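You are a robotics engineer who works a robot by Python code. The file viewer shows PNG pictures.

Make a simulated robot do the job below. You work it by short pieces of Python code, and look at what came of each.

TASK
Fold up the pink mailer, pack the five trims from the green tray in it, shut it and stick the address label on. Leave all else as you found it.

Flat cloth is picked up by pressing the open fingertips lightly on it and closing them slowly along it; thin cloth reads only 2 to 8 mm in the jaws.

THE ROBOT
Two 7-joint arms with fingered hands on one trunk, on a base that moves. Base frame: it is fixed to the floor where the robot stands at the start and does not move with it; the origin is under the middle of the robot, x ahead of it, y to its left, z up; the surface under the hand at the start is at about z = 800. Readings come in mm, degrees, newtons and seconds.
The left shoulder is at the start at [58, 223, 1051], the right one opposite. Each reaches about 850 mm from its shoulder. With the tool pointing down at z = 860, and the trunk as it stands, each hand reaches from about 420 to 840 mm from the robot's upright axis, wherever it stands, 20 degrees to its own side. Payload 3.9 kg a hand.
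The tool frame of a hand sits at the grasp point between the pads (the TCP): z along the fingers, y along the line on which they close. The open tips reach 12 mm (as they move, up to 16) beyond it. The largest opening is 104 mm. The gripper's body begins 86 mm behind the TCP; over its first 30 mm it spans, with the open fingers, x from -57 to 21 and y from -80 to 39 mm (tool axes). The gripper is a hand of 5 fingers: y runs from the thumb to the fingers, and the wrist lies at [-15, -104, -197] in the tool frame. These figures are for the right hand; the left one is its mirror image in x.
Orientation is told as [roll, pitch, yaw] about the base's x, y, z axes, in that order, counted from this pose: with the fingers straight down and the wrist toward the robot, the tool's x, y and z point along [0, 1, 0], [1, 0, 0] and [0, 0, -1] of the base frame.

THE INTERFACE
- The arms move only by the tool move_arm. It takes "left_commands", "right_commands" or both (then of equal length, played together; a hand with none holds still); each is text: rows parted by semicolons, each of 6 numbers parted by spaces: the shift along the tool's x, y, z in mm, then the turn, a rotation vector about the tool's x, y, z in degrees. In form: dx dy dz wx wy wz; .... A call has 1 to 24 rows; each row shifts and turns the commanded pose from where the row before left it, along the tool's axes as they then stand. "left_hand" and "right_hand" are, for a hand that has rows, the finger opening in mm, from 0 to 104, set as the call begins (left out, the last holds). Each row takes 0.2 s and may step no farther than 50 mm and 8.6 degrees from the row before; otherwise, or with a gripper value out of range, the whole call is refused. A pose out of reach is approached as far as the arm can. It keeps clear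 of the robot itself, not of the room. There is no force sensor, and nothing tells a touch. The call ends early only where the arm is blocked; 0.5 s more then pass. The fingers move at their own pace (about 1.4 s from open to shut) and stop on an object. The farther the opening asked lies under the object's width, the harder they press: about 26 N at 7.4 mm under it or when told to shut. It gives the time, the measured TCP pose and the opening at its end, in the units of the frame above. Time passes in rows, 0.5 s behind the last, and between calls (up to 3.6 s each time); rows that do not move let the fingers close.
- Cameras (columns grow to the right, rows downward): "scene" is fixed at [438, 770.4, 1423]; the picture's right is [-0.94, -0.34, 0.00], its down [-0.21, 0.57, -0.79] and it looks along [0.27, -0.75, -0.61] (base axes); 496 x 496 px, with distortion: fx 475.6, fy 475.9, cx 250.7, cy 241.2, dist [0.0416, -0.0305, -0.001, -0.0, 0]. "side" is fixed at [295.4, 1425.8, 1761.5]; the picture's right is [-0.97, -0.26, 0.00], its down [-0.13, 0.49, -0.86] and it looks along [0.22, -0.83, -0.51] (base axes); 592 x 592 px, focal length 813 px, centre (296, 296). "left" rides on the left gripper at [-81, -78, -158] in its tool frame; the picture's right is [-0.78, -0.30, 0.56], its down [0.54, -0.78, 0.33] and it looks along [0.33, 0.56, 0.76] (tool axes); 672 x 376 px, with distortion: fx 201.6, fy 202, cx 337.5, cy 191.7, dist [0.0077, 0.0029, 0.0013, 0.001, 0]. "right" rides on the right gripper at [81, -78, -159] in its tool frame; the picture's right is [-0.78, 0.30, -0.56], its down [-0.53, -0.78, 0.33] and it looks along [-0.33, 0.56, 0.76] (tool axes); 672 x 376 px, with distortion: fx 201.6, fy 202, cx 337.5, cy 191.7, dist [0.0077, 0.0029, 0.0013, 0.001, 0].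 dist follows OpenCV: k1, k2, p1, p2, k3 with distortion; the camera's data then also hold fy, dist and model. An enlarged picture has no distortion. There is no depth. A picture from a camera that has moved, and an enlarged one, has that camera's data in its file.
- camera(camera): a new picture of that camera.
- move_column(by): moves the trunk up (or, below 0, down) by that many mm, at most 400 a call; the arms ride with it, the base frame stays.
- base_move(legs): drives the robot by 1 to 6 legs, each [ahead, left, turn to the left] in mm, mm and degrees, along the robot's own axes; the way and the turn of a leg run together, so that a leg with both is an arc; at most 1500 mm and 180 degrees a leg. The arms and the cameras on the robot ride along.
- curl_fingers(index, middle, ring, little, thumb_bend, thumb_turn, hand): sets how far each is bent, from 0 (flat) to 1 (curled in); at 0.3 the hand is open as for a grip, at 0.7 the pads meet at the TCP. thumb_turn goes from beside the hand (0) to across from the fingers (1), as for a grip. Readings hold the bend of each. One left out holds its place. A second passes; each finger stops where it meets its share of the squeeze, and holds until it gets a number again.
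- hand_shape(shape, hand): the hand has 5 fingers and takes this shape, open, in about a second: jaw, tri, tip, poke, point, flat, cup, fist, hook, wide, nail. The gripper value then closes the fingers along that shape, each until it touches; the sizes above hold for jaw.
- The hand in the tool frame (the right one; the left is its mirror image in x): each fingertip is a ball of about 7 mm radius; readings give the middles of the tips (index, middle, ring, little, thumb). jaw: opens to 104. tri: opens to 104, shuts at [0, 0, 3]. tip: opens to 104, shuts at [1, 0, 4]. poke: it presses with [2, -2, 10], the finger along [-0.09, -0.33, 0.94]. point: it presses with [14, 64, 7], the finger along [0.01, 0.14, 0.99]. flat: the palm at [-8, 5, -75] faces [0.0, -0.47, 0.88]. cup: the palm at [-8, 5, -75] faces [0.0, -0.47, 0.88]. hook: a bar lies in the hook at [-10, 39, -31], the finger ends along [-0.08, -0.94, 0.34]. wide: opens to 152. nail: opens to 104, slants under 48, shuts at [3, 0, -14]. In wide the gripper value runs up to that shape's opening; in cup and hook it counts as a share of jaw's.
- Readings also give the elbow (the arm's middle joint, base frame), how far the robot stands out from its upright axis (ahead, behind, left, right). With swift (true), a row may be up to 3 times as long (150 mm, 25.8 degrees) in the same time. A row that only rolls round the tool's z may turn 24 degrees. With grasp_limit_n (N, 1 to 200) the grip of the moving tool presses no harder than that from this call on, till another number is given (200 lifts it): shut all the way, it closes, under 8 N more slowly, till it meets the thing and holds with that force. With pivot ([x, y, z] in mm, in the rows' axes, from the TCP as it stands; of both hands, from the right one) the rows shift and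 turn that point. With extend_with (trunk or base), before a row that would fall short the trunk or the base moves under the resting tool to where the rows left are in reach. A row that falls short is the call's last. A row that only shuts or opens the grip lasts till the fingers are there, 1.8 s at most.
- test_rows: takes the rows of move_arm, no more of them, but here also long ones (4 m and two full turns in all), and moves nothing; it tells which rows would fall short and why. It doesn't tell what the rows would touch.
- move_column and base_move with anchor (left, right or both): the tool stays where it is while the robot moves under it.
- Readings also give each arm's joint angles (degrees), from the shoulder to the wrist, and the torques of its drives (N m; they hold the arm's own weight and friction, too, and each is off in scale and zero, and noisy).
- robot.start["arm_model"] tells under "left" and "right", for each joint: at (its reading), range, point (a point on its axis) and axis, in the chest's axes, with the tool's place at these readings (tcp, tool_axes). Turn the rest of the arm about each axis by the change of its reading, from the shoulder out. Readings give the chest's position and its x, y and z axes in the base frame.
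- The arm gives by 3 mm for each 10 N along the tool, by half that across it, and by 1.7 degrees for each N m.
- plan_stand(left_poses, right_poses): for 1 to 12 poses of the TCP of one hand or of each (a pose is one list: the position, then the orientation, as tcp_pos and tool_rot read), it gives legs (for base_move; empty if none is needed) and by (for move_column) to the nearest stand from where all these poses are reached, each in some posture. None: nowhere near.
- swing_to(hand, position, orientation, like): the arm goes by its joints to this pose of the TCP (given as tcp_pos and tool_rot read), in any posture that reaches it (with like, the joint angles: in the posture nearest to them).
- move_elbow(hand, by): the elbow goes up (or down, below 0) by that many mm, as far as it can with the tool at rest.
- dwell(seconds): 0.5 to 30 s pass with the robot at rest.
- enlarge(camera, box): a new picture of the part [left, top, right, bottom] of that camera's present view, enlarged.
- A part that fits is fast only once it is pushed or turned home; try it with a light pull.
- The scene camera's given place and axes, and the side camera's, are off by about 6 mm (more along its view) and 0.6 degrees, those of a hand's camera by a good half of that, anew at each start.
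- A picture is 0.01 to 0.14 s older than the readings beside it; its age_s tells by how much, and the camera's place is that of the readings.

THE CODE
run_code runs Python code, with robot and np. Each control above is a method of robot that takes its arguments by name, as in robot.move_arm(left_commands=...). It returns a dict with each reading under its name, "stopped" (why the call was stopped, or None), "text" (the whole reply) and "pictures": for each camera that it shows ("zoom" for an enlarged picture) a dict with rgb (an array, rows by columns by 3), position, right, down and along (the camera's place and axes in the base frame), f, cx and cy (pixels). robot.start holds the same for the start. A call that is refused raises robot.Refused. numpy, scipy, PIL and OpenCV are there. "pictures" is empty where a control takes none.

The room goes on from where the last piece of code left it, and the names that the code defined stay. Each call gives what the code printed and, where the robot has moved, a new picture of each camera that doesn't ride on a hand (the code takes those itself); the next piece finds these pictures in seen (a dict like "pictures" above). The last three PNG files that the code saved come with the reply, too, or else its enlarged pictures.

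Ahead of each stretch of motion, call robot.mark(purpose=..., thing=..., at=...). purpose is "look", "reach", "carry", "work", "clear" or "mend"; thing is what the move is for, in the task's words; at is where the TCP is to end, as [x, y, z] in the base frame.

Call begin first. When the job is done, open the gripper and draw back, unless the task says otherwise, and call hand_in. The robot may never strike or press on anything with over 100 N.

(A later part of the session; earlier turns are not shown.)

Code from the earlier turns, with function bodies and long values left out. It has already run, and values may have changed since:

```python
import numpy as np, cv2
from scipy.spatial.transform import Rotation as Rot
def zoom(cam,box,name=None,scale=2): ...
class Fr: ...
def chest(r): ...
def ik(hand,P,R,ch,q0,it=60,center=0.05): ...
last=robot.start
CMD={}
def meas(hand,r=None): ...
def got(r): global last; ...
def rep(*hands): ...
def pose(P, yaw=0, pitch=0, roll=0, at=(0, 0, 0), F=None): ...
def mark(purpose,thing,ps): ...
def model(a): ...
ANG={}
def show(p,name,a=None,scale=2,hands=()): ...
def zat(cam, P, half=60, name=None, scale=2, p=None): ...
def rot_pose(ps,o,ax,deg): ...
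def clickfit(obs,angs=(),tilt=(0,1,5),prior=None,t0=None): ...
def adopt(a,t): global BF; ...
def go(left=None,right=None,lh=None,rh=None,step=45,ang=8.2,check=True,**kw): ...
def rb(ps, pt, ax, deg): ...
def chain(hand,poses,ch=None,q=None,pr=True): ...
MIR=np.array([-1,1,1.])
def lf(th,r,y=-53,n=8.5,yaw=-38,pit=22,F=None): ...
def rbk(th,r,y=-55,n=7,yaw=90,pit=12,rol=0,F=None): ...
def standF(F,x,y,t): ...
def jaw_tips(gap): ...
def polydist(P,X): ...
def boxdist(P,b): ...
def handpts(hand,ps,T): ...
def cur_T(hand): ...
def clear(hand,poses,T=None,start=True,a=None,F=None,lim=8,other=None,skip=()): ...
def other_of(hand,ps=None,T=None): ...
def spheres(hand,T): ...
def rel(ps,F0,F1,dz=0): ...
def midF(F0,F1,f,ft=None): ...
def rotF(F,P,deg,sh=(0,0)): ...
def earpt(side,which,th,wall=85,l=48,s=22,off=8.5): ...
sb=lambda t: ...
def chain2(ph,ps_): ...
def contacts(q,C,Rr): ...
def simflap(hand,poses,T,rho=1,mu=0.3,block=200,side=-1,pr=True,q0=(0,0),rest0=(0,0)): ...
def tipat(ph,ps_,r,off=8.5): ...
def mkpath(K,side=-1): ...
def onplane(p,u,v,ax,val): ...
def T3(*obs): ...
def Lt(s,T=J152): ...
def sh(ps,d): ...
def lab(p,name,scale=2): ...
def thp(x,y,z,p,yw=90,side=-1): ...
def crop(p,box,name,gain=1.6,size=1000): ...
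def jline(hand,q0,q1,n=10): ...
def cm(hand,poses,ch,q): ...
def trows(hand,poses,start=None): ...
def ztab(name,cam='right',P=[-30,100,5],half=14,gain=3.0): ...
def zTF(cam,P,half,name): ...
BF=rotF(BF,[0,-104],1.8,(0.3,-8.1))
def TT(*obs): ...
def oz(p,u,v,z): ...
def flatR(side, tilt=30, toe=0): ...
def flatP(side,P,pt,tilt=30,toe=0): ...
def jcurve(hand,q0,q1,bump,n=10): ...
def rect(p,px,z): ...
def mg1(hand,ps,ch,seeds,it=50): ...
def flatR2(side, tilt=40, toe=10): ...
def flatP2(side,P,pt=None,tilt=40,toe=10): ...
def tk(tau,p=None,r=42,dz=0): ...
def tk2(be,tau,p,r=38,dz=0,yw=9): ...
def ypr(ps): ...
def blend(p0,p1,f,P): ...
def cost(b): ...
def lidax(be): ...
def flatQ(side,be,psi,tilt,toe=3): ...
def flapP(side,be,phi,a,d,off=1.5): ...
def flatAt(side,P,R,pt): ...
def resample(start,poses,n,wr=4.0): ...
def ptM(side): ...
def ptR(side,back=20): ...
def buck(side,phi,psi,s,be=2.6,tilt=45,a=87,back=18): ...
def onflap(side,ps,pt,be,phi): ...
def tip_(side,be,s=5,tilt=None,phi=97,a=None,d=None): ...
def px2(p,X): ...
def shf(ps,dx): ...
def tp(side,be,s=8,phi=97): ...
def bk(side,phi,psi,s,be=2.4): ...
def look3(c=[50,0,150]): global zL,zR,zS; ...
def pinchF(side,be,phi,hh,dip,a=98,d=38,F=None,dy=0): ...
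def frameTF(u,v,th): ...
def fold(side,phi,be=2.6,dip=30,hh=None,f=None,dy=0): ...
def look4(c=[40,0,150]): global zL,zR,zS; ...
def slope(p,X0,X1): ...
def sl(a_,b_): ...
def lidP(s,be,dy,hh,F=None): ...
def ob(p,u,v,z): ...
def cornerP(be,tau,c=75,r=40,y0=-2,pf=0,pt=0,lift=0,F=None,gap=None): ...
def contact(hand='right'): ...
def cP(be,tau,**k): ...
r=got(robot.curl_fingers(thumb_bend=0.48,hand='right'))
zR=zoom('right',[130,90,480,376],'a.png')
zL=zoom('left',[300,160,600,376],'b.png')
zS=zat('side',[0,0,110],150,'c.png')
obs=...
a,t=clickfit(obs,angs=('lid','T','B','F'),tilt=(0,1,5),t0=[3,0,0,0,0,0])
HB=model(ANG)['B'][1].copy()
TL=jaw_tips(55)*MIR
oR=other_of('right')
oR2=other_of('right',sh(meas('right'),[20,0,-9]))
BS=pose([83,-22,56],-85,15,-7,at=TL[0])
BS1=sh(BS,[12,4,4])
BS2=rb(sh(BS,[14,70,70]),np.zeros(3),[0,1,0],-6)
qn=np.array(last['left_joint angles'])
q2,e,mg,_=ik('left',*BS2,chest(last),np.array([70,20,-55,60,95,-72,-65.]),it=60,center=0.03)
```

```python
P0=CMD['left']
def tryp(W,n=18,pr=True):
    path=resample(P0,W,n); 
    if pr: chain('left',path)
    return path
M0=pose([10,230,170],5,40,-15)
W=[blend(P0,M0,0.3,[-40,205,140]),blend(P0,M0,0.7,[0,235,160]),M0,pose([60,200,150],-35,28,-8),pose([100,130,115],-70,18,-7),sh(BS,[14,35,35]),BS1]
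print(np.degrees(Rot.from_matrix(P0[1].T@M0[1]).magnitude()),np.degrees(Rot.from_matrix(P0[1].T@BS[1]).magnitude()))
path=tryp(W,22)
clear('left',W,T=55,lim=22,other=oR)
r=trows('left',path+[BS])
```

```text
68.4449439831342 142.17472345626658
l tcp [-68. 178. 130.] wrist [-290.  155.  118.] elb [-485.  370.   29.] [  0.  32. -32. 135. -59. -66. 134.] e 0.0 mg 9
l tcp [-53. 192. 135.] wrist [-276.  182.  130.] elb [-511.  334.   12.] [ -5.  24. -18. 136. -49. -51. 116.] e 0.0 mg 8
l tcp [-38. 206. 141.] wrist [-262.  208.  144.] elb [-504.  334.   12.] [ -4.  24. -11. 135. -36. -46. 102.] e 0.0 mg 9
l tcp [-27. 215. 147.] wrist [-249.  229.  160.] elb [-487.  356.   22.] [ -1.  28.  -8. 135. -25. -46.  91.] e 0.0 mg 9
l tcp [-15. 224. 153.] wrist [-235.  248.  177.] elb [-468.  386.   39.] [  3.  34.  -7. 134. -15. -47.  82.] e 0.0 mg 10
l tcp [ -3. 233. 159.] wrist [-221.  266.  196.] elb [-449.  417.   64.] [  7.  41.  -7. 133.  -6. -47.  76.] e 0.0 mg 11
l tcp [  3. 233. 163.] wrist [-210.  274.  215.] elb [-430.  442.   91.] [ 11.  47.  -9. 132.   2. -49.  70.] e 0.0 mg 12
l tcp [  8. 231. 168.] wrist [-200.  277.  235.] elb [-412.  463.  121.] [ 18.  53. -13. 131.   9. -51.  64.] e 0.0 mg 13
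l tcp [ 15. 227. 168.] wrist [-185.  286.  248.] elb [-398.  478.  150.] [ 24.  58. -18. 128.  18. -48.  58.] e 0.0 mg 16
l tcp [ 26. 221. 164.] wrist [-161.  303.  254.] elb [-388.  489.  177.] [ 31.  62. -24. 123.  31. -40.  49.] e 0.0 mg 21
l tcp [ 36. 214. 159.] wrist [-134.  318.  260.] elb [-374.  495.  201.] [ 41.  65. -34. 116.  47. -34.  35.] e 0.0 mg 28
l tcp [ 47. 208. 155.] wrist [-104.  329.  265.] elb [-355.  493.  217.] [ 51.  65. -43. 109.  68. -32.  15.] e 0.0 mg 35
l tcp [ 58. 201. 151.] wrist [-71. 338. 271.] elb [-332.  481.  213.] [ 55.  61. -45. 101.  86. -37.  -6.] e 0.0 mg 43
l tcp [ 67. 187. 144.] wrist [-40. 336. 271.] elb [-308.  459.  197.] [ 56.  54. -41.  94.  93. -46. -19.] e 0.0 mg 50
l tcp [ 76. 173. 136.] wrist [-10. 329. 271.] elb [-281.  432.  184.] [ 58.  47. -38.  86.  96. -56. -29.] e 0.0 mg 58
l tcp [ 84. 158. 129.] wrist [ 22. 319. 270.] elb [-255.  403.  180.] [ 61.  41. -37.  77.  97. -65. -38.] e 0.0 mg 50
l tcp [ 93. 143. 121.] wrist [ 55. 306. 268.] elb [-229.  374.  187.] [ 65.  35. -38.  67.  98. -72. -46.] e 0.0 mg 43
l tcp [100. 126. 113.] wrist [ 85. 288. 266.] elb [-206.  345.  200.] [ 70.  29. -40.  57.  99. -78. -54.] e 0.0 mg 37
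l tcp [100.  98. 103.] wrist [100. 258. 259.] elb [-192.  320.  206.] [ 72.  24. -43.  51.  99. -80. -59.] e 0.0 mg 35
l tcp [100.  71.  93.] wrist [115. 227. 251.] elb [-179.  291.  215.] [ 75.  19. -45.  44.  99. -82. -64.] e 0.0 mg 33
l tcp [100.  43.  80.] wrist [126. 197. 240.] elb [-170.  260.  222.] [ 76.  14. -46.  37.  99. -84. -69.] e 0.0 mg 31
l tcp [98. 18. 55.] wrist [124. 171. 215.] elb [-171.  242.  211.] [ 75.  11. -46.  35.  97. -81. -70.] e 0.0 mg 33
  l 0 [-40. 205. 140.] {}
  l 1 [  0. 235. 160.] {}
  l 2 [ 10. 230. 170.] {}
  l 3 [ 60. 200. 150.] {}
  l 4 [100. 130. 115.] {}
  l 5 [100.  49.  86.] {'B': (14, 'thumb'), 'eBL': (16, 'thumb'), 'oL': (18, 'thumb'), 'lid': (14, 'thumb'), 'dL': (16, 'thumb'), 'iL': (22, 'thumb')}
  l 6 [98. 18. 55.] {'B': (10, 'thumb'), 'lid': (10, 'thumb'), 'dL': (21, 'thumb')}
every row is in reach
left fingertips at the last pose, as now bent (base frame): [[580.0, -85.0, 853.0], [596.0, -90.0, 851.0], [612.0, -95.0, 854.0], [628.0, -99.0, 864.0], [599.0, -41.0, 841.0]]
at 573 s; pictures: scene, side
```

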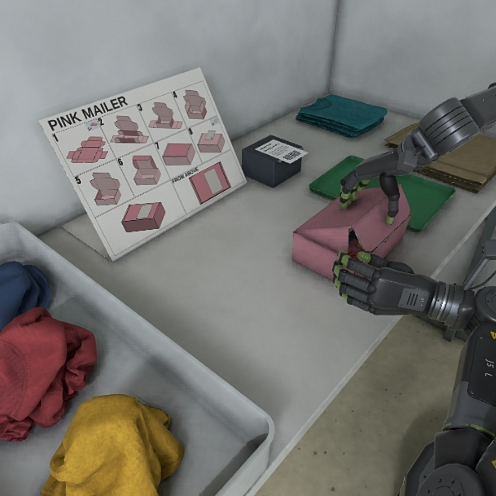

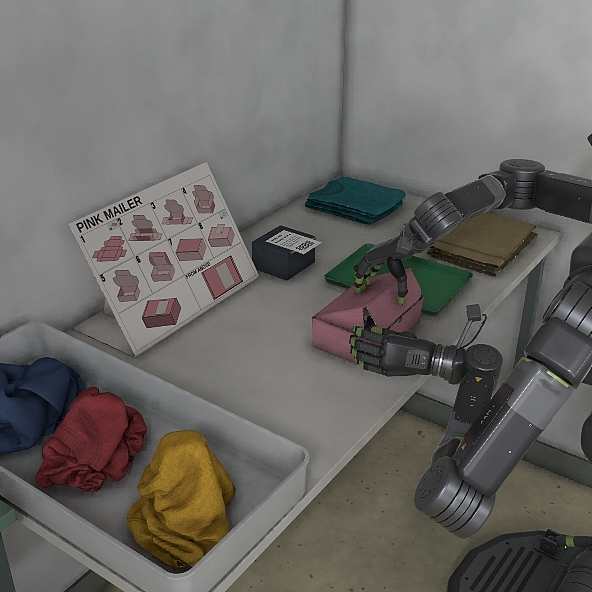

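```python
mark('reach','pink mailer back wall',BS1)
print(go(left=path,lh=55)); rep()
zR=zoom('right',[130,60,480,376],'a.png'); zL=zoom('left',[160,100,560,376],'b.png'); zS=zat('side',[20,0,90],150,'c.png')
```

```text
True
left t 579.6 box [97.7 17.5 53.4] ypr [-84.8  15.2  -6.9] err [-0.7 -0.4 -1.1] 0.3 gap 53.0 bend [0.49, 0.49, 0.49, 0.49, 0.5, 1.0]
   tips [ 94.2 -16.3  59.4] [110.8 -15.3  57.3] [126.4 -15.2  58.8] [144.  -12.9  69.8] [94.8 50.8 41.1] 
   q [ 82.4  16.1 -77.7  37.5 127.5 -71.  -72.7] elb [-165.9  267.2  247.1]
right t 579.6 box [-22.6  -0.9 110.2] ypr [ 1.7 -0.7  0.1] err [ 1.3  0.8 -0.3] 0.2 gap 80.6 bend [0.37, 0.36, 0.39, 0.41, 0.43, 0.98]
   tips [ 26.7   7.8 105.3] [ 29.2 -10.6 105.9] [ 25.4 -27.4 110.4] [ 26.3 -42.5 123.3] [-67.4  -0.8 108.6] 
   q [ 90.4  15.3 -84.9 102.1  50.  -89.6  81.8] elb [-172.9 -315.6  287.3]
at 580 s; pictures: scene, side, a.png, b.png, c.png
```

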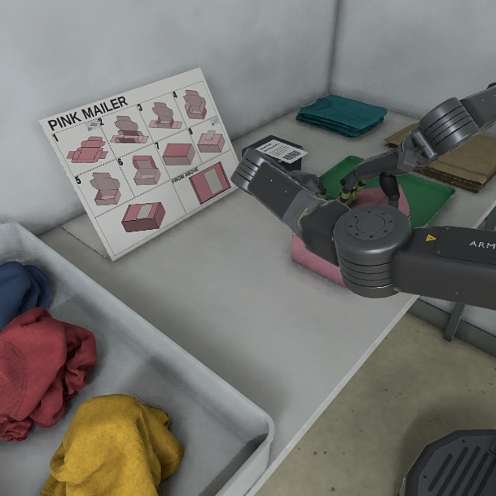

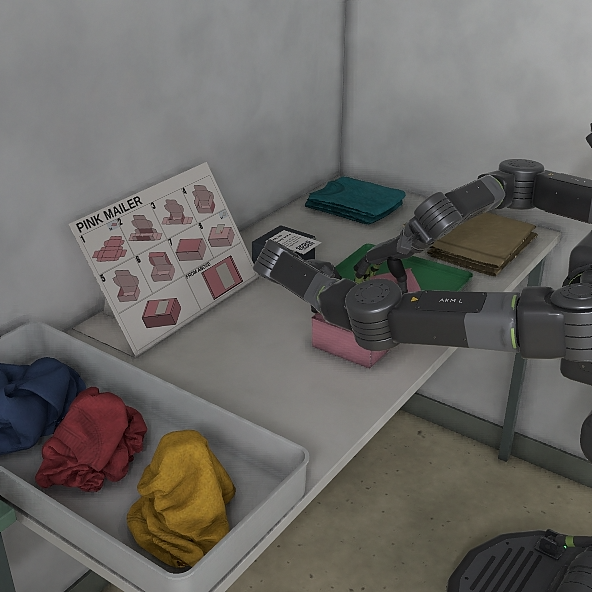

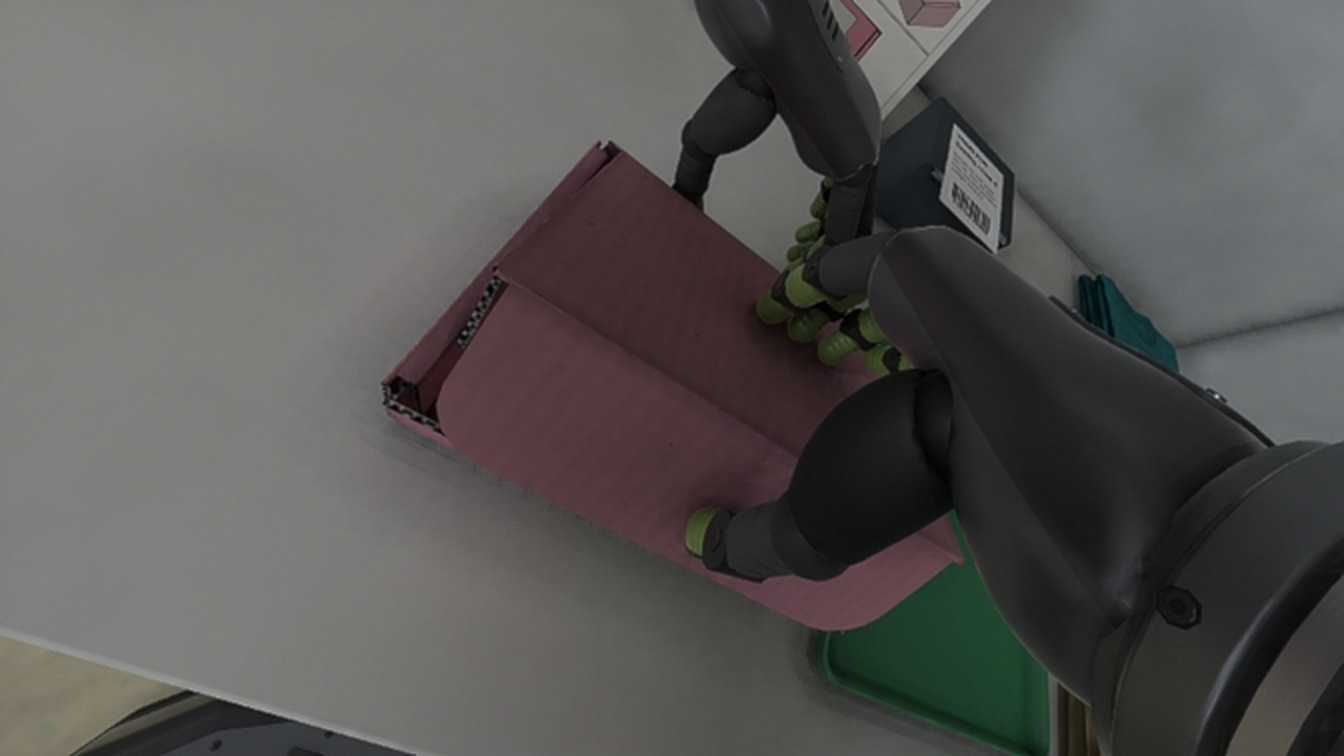

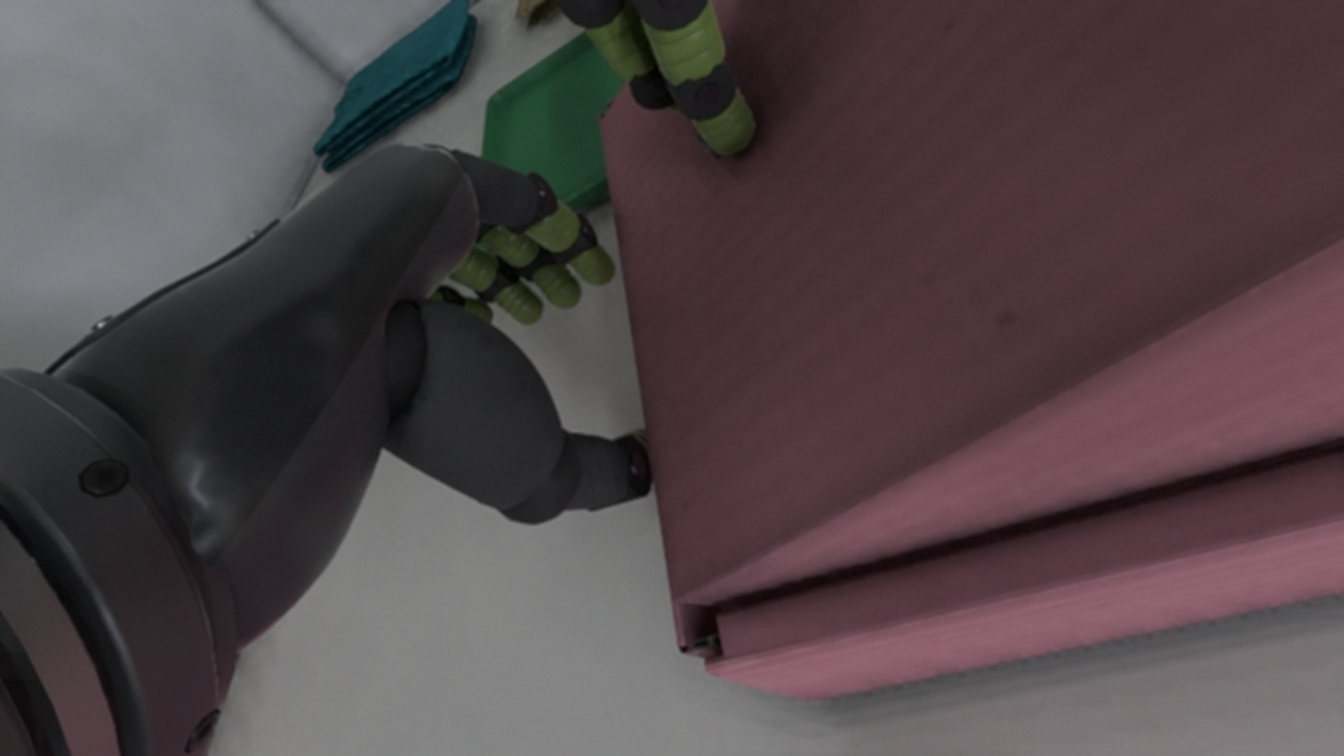

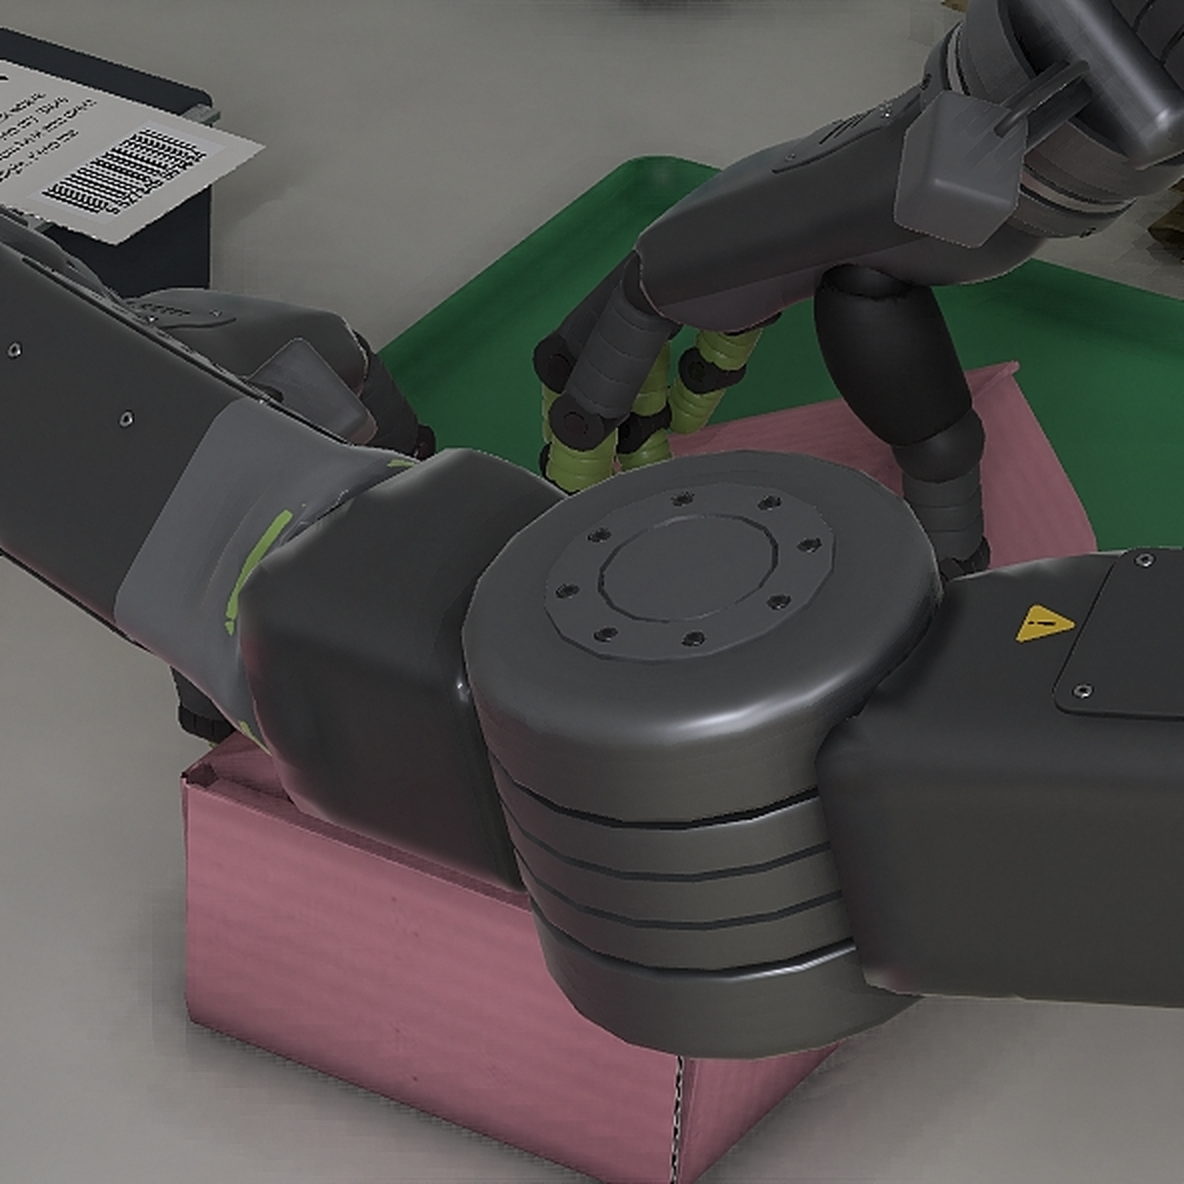

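```python
print(ob(zL,680,650,70),ob(zL,601,120,70),ob(zL,708,662,70),ob(zL,800,699,1))
obsL=[(zL,683,648,'B',2),(zL,603,119,'B',1),(zL,708,662,'oL',2),(zL,803,698,'oL',3),(zL,683,603,'lid',3)]
a,t=clickfit(obsL,angs=('B',),tilt=(0,1,2,5),t0=[0,0,0,0,0,0])
a,t=clickfit(obsL,angs=('B',),tilt=(0,1,5),t0=[0,0,0,0,0,0])
obsR=[(zR,494,269,'lid',2),(zR,963,561,'lid',1),(zR,618,153,'lid',3),(zR,607,143,'B',2),(zR,386,403,'F',5),(zR,438,400,'T',6),(zR,843,632,'F',1)]
a,t=clickfit(obsR,angs=('lid','T'),tilt=(0,1,5),t0=[0,0,0,0,0,0])
show(zL,'b.png',hands=['left','right'])
```

```text
[ 76.  105.5  70. ] [ 77.4 -99.4  70. ] [ 70.5 108.4  70. ] [ 74.4 108.6   1. ]
pose [ 3.   0.3 -1.3  0.   0.   0.5] {'B': 86.0} resid [0.8 0.  1.2 1.3 1.1]
pose [2.7 0.5 0.  0.  0.  0.6] {'B': 86.1} resid [0.7 1.1 1.3 1.3 1.1]
pose [1.9 0.4 0.  0.  0.  0.5] {'lid': 66.0, 'T': 84.7} resid [0.3 0.1 0.9 0.6 1.  1.3 0.8]
at 580 s; pictures: b.png
```

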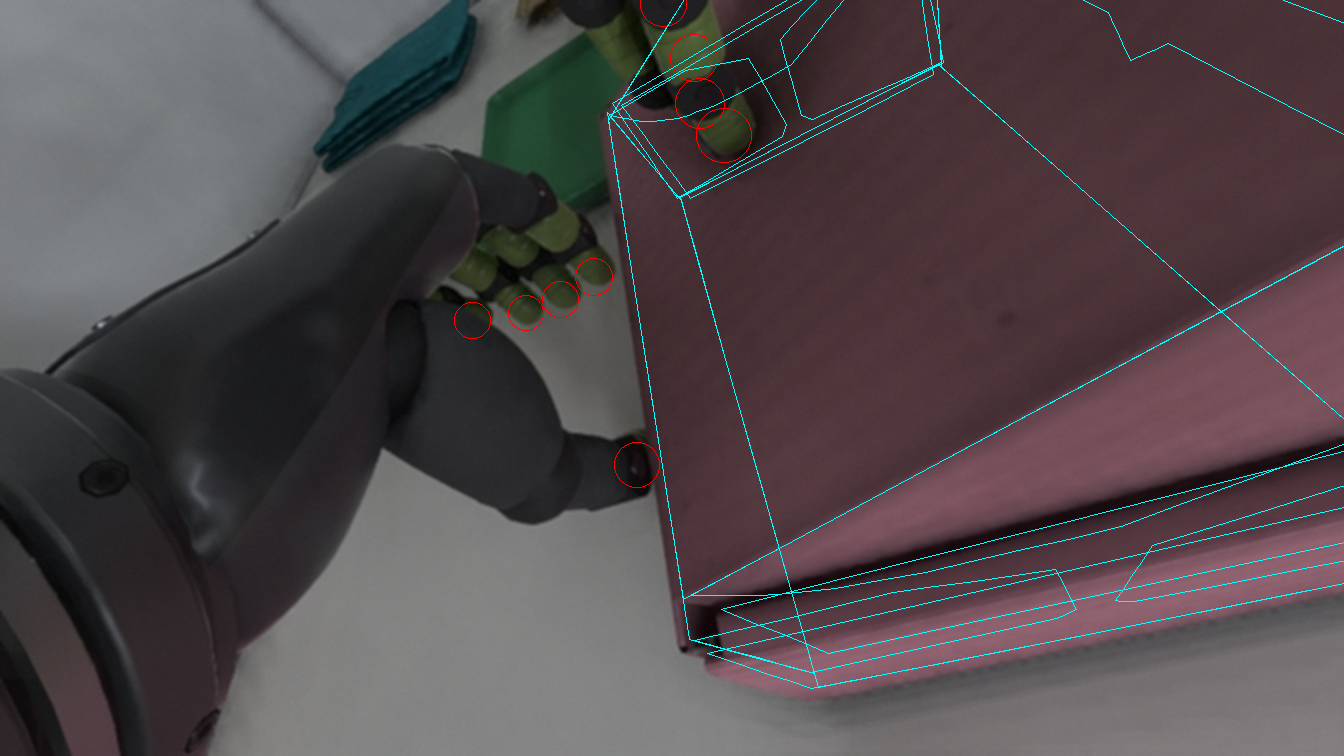

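```python
adopt(dict(ANG,lid=66,T=83.5),np.array([2.2,0.4,0,0,0,0.5])); HB=model(ANG)['B'][1].copy(); HB[1]=0
L1=sh(CMD['left'],[-10,0,0]); L2=sh(L1,[-7,0,0]); R2=sh(CMD['right'],[9,0,-5])
mark('work','pink mailer tuck',R2)
print(go(left=[L1,L2],right=[None,R2],step=4)); rep()
zR=zoom('right',[190,100,450,350],'a.png'); zL=zoom('left',[160,100,560,376],'b.png')
```

```text
BF [509.8 -46.2 799. ] -20.5 TF [492.6 139.1   0. ]
True
left t 581.3 box [80.8 17.9 54.7] ypr [-85.   15.1  -6.9] err [1.5 1.2 0.2] 0.5 gap 55.2 bend [0.49, 0.49, 0.49, 0.49, 0.48, 1.0]
   tips [ 78.6 -16.2  60. ] [ 93.8 -14.9  58.5] [109.4 -14.9  60.1] [127.  -12.7  71. ] [78.9 52.4 42.5] 
   q [ 81.5  20.7 -77.8  47.1 126.3 -67.6 -68.5] elb [-172.1  295.7  243.1]
right t 581.3 box [-18.   -1.5 105.5] ypr [ 1.3 -0.7 -0. ] err [-1.   0.4 -0. ] 0.1 gap 77.7 bend [0.38, 0.36, 0.39, 0.41, 0.45, 0.98]
   tips [ 31.1   5.5 101.3] [ 33.7 -11.5 101.2] [ 29.8 -28.3 105.7] [ 30.6 -43.4 118.7] [-62.5  -1.3 104.1] 
   q [ 90.   15.2 -85.1 100.5  49.5 -88.3  80.7] elb [-179.9 -312.4  285.2]
at 581 s; pictures: scene, side, a.png, b.png
```

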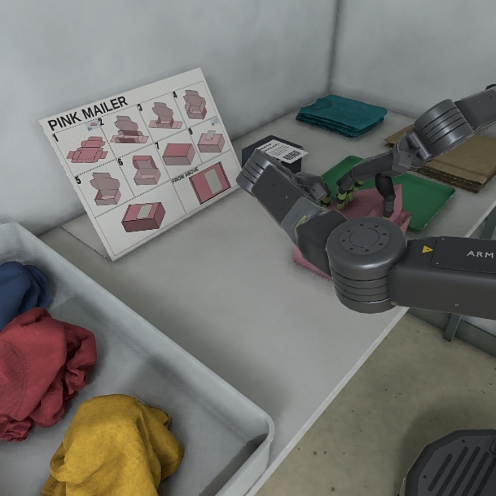

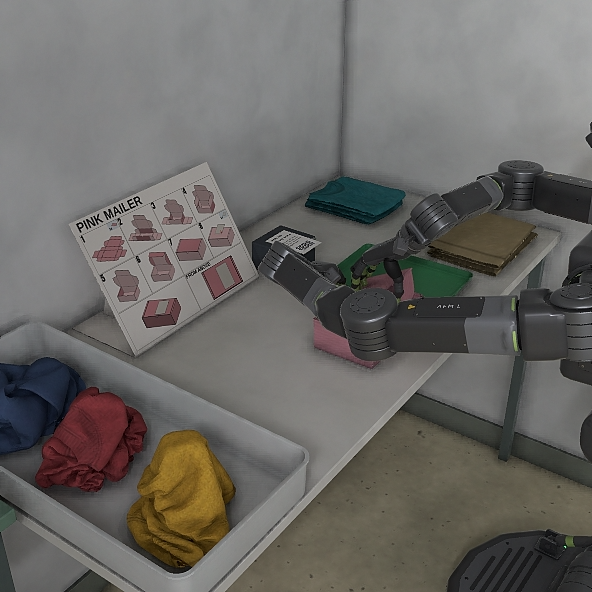

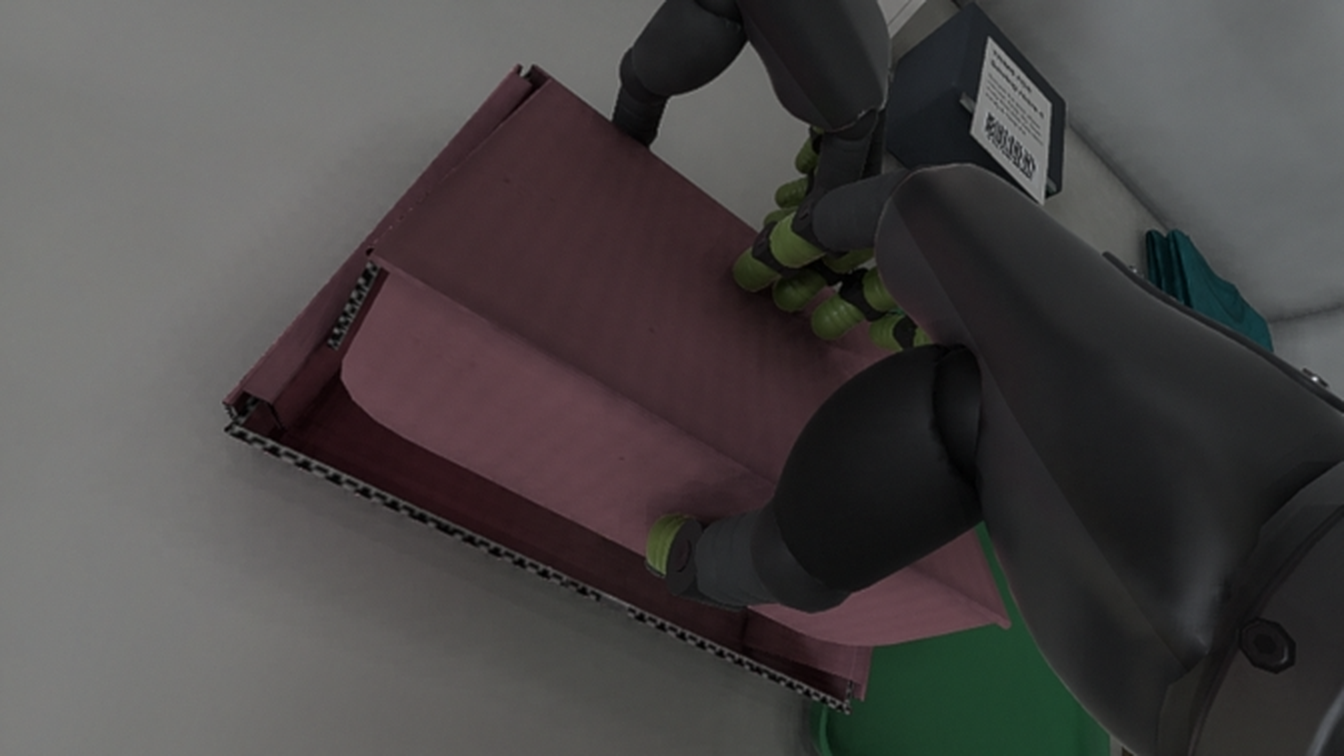

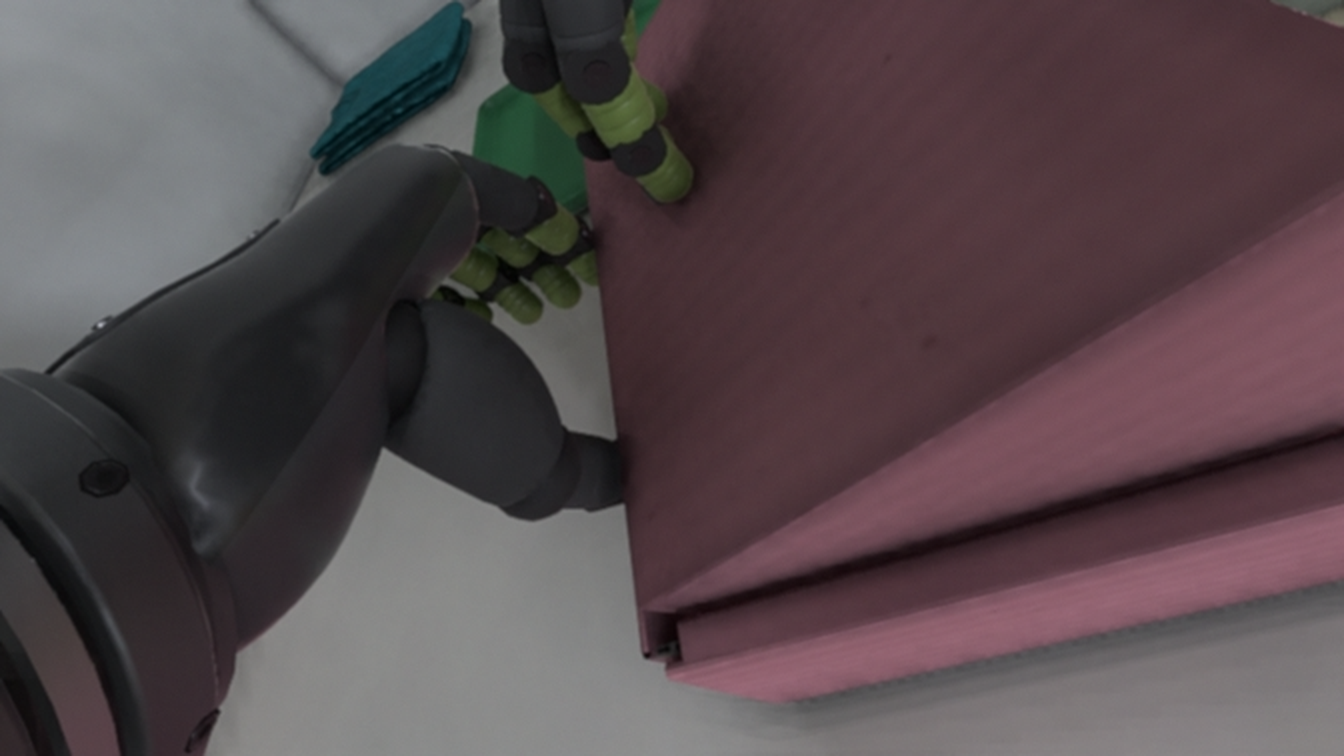

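```python
obsR=[(zR,370,252,'lid',2),(zR,1008,626,'lid',1),(zR,551,79,'lid',3),(zR,532,66,'B',2),(zR,230,428,'F',5),(zR,343,372,'T',6),(zR,849,709,'F',1),(zR,395,430,'T',4),(zR,226,404,'oL',1)]
a,t=clickfit(obsR,angs=('lid','T','F'),tilt=(0,1,5),t0=[0,0,0,0,0,0])
adopt(a,t); HB=model(ANG)['B'][1].copy(); HB[1]=0; contact()
show(zR,'a.png',hands=['right'])
def about_hinge(ps,deg): return rot_pose(ps,BF.w(HB),BF.R@np.array([0,-1.,0]),deg)
be=ANG['lid']-90+ANG['B']
for d in (5,9,12):
    ps=about_hinge(meas('right'),d); ak=dict(ANG,lid=ANG['lid']+d); m=model(ak)
    print(be+d,BF.l(ps[0]).round(),'tip',m['T'][3].round(),'thumb',BF.l(ps[0]+cur_T('right')[4]@ps[1].T).round())
    clear('right',[ps],a=ak,start=None,lim=15,other=other_of('left'))
```

```text
pose [-2.8 -0.7  0.   0.   0.   0.6] {'lid': 66.2, 'T': 104.1, 'F': 84.8} resid [0.1 0.7 0.7 1.3 0.6 1.1 0.2 3.  1.7]
BF [506.9 -45.9 799. ] -19.9 TF [489.8 138.4   0. ]
be 61.6 tau 104.1 fingers c,off [(np.float64(83.1), np.float64(9.2)), (np.float64(85.3), np.float64(10.2)), (np.float64(79.6), np.float64(12.3))] thumb r,off 31.8 8.6 tuck tip [-58.9   0.   72.8]
66.58355434148173 [-18.  -1.  98.] tip [-59. -76.  61.] thumb [-62.  -0.  92.]
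  r 0 [-18.  -1.  98.] {'lid': (1, 'index'), 'T': (0, 'thumb')}
70.58355434148173 [-20.  -1.  91.] tip [-58. -76.  52.] thumb [-64.  -0.  83.]
  r 0 [-20.  -1.  91.] {'F': (11, 'thumb'), 'lid': (1, 'index'), 'T': (0, 'thumb')}
73.58355434148173 [-21.  -1.  86.] tip [-57. -76.  45.] thumb [-64.  -0.  76.]
  r 0 [-21.  -1.  86.] {'F': (7, 'thumb'), 'lid': (1, 'index'), 'T': (0, 'thumb')}
at 581 s; pictures: a.png
```

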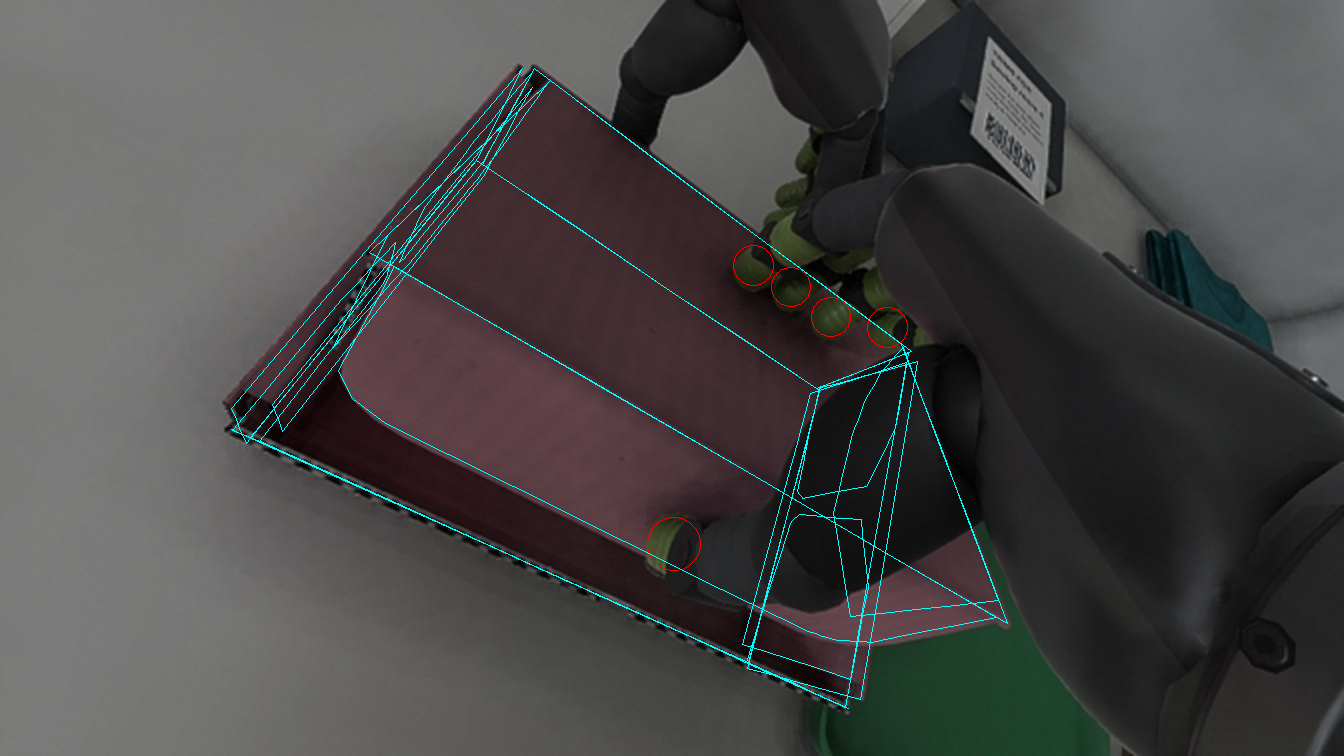

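```python
Rr_=[about_hinge(CMD['right'],d) for d in (4,8,11.5)]
trows('right',Rr_)
mark('work','pink mailer lid',Rr_[-1])
print(go(right=Rr_,step=5,ang=2.5)); rep()
zR=zoom('right',[190,100,450,376],'a.png'); zL=zoom('left',[260,60,672,376],'b.png'); zS=zat('side',[0,0,80],140,'c.png')
```

```text
every row is in reach
right fingertips at the last pose, as now bent (base frame): [[537.0, -50.0, 890.0], [534.0, -67.0, 891.0], [524.0, -81.0, 894.0], [517.0, -94.0, 908.0], [449.0, -25.0, 874.0]]
True
left t 583.1 box [83.3 18.  54.8] ypr [-85.6  15.2  -6.9] err [1.  1.4 0.3] 0.5 gap 55.3 bend [0.48, 0.49, 0.49, 0.49, 0.49, 0.99]
   tips [ 79.8 -16.9  60.2] [ 96.  -15.   58.7] [111.6 -15.1  60.2] [129.2 -13.1  71.2] [80.1 50.8 42.9] 
   q [ 81.5  20.8 -77.8  47.2 126.3 -67.6 -68.5] elb [-166.2  298.2  243.1]
right t 583.1 box [-19.8  -0.3  85.9] ypr [ 0.8 10.8 -0.3] err [-0.1  0.7 -1.3] 0.2 gap 77.7 bend [0.38, 0.36, 0.39, 0.41, 0.45, 0.98]
   tips [29.4  7.5 91.3] [ 31.7 -10.8  92. ] [ 26.8 -27.6  95.7] [ 24.9 -42.7 108.6] [-63.1   0.2  75.7] 
   q [ 87.3  16.1 -90.7 108.4  33.8 -89.2  89.4] elb [-180.7 -322.4  265.8]
at 583 s; pictures: scene, side, a.png, b.png, c.png
```

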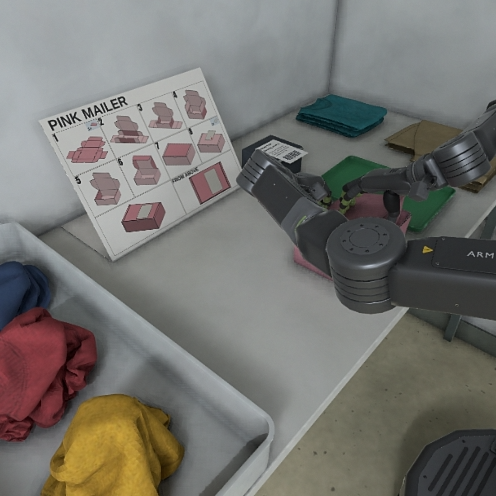

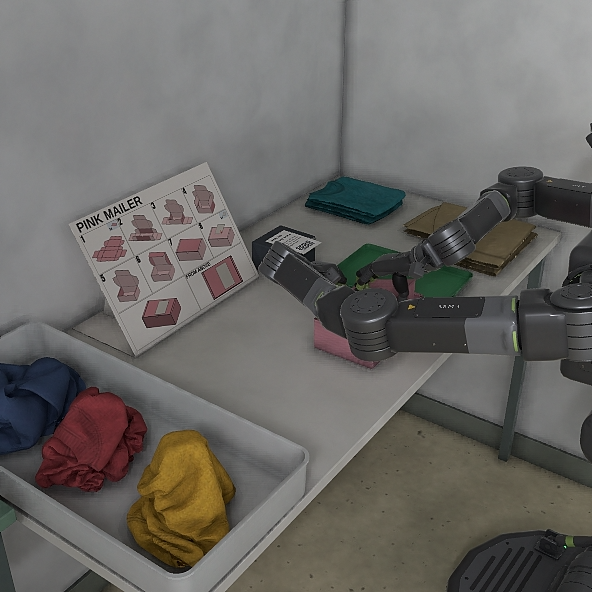

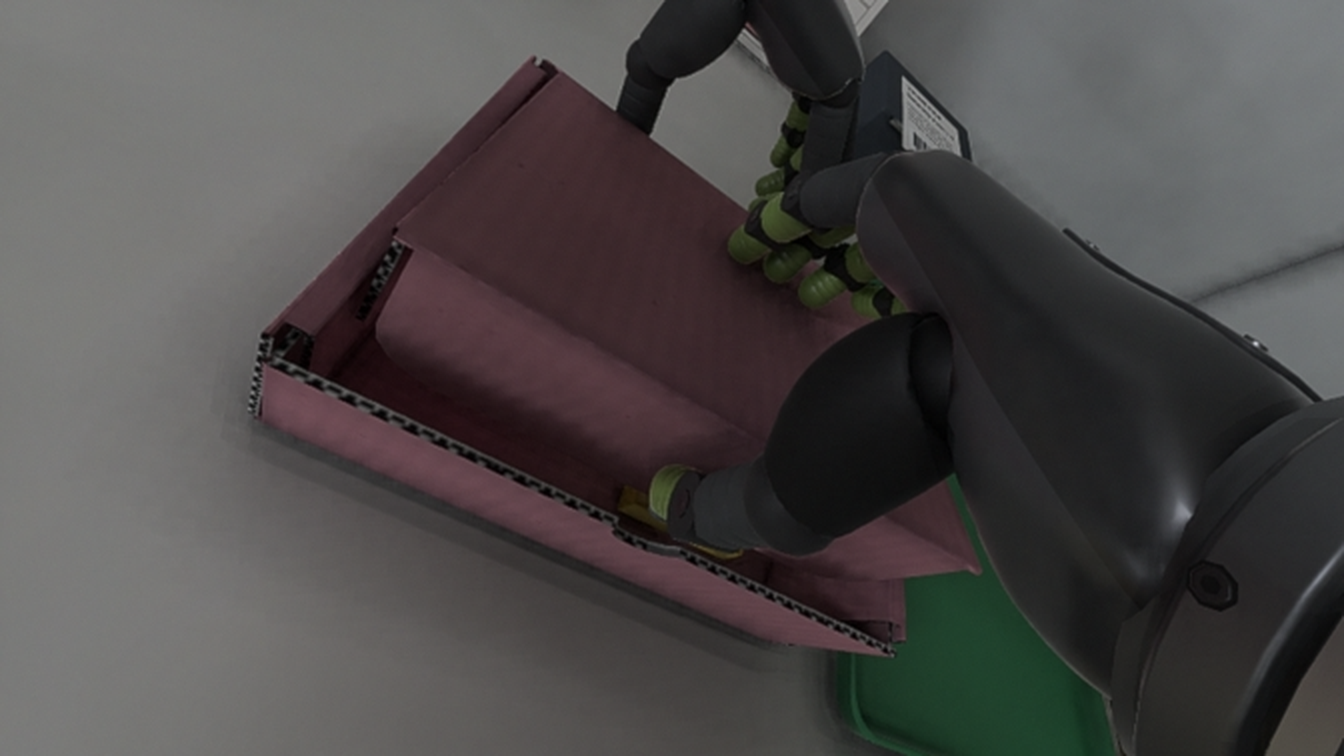

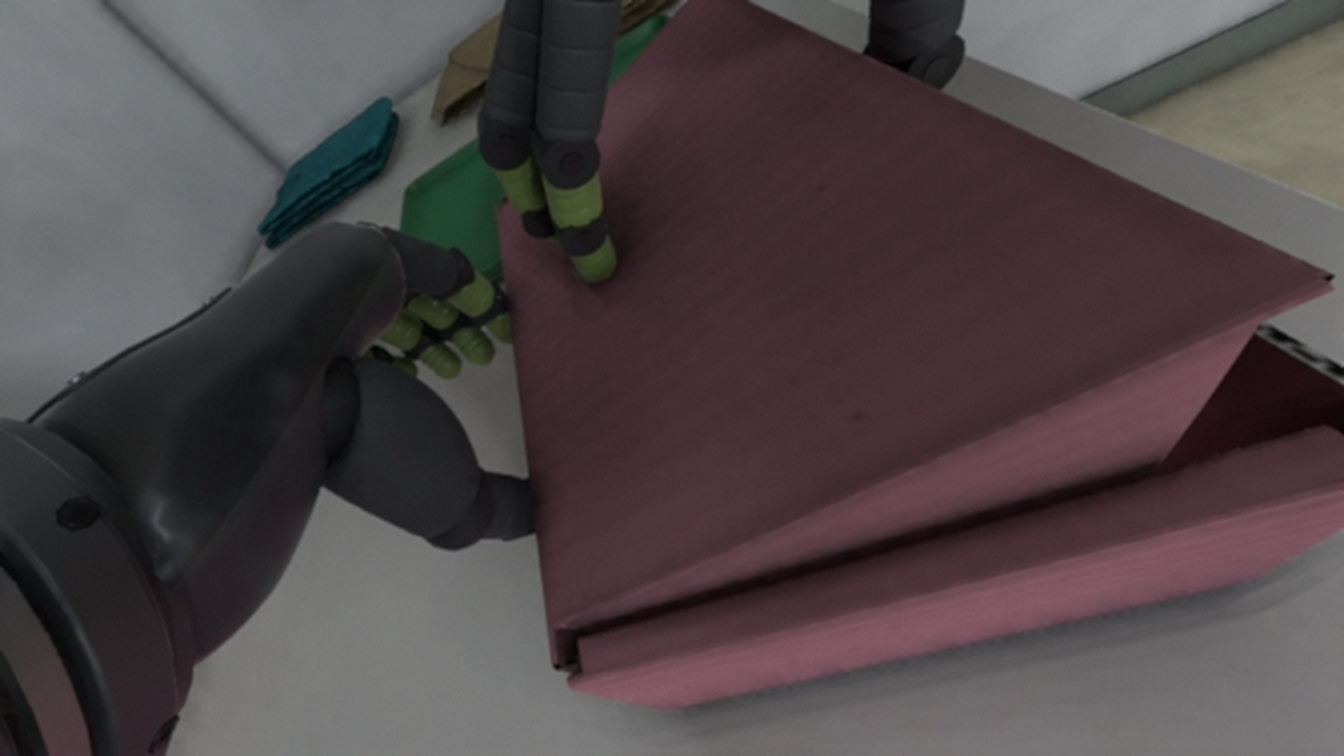

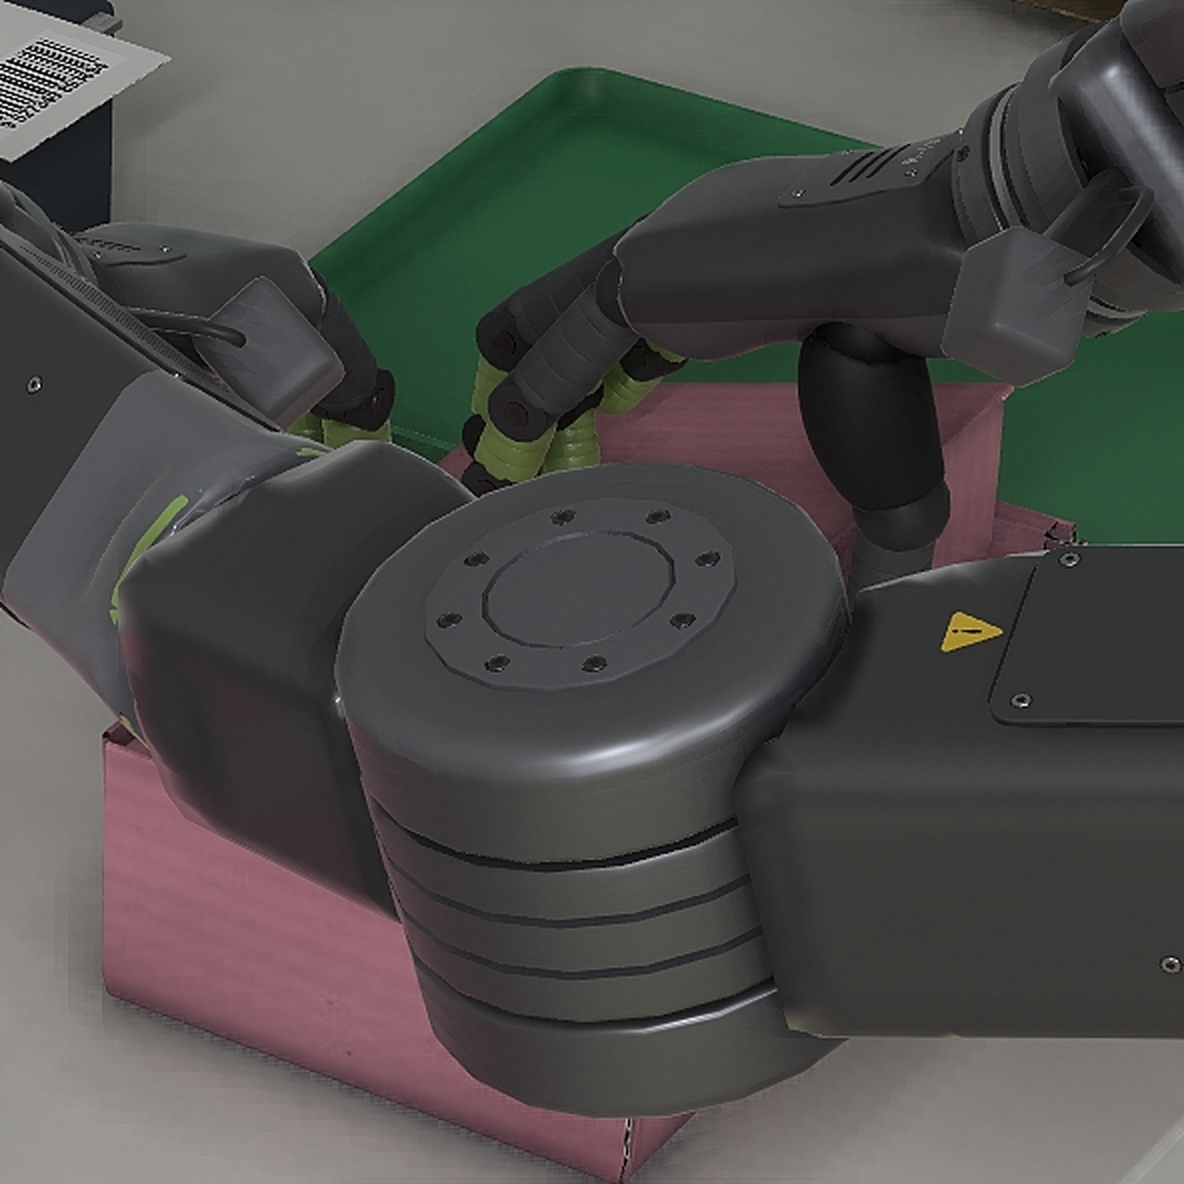

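```python
print('pins',[ob(zR,622,487,z) for z in (12,18,24)],ob(zR,617,510,3))
r=got(robot.curl_fingers(thumb_bend=0.30,hand='right')); print(r['stopped']); rep()
zR=zoom('right',[190,100,450,376],'a.png'); zL=zoom('left',[260,60,672,376],'b.png')
```

```text
pins [array([-43., -11.,  12.]), array([-45.4,  -8.4,  18. ]), array([-47.7,  -5.7,  24. ])] [-48.5 -15.9   3. ]
None
left t 584.4 box [83.1 16.8 55.9] ypr [-85.9  15.2  -7. ] err [0.7 0.2 1.4] 0.3 gap 54.7 bend [0.48, 0.49, 0.49, 0.49, 0.5, 1.0]
   tips [ 78.6 -18.5  62.2] [ 95.5 -16.3  59.8] [111.1 -16.6  61.3] [128.7 -14.6  72.2] [80.3 50.2 43.8] 
   q [ 81.4  20.9 -77.8  47.7 126.4 -67.6 -68.3] elb [-165.4  295.4  241.7]
right t 584.4 box [-17.7   0.2  85.6] ypr [ 0.7 10.8 -0.3] err [ 2.   1.2 -1.6] 0.2 gap 106.0 bend [0.38, 0.36, 0.39, 0.41, 0.15, 1.0]
   tips [30.2  6.9 91.3] [ 33.7 -10.4  91.7] [ 28.8 -27.1  95.4] [ 26.8 -42.2 108.3] [-88.1  -7.4  76.4] 
   q [ 87.2  16.1 -90.7 108.2  33.6 -89.1  89.4] elb [-181.2 -317.3  266.2]
at 584 s; pictures: scene, side, a.png, b.png
```

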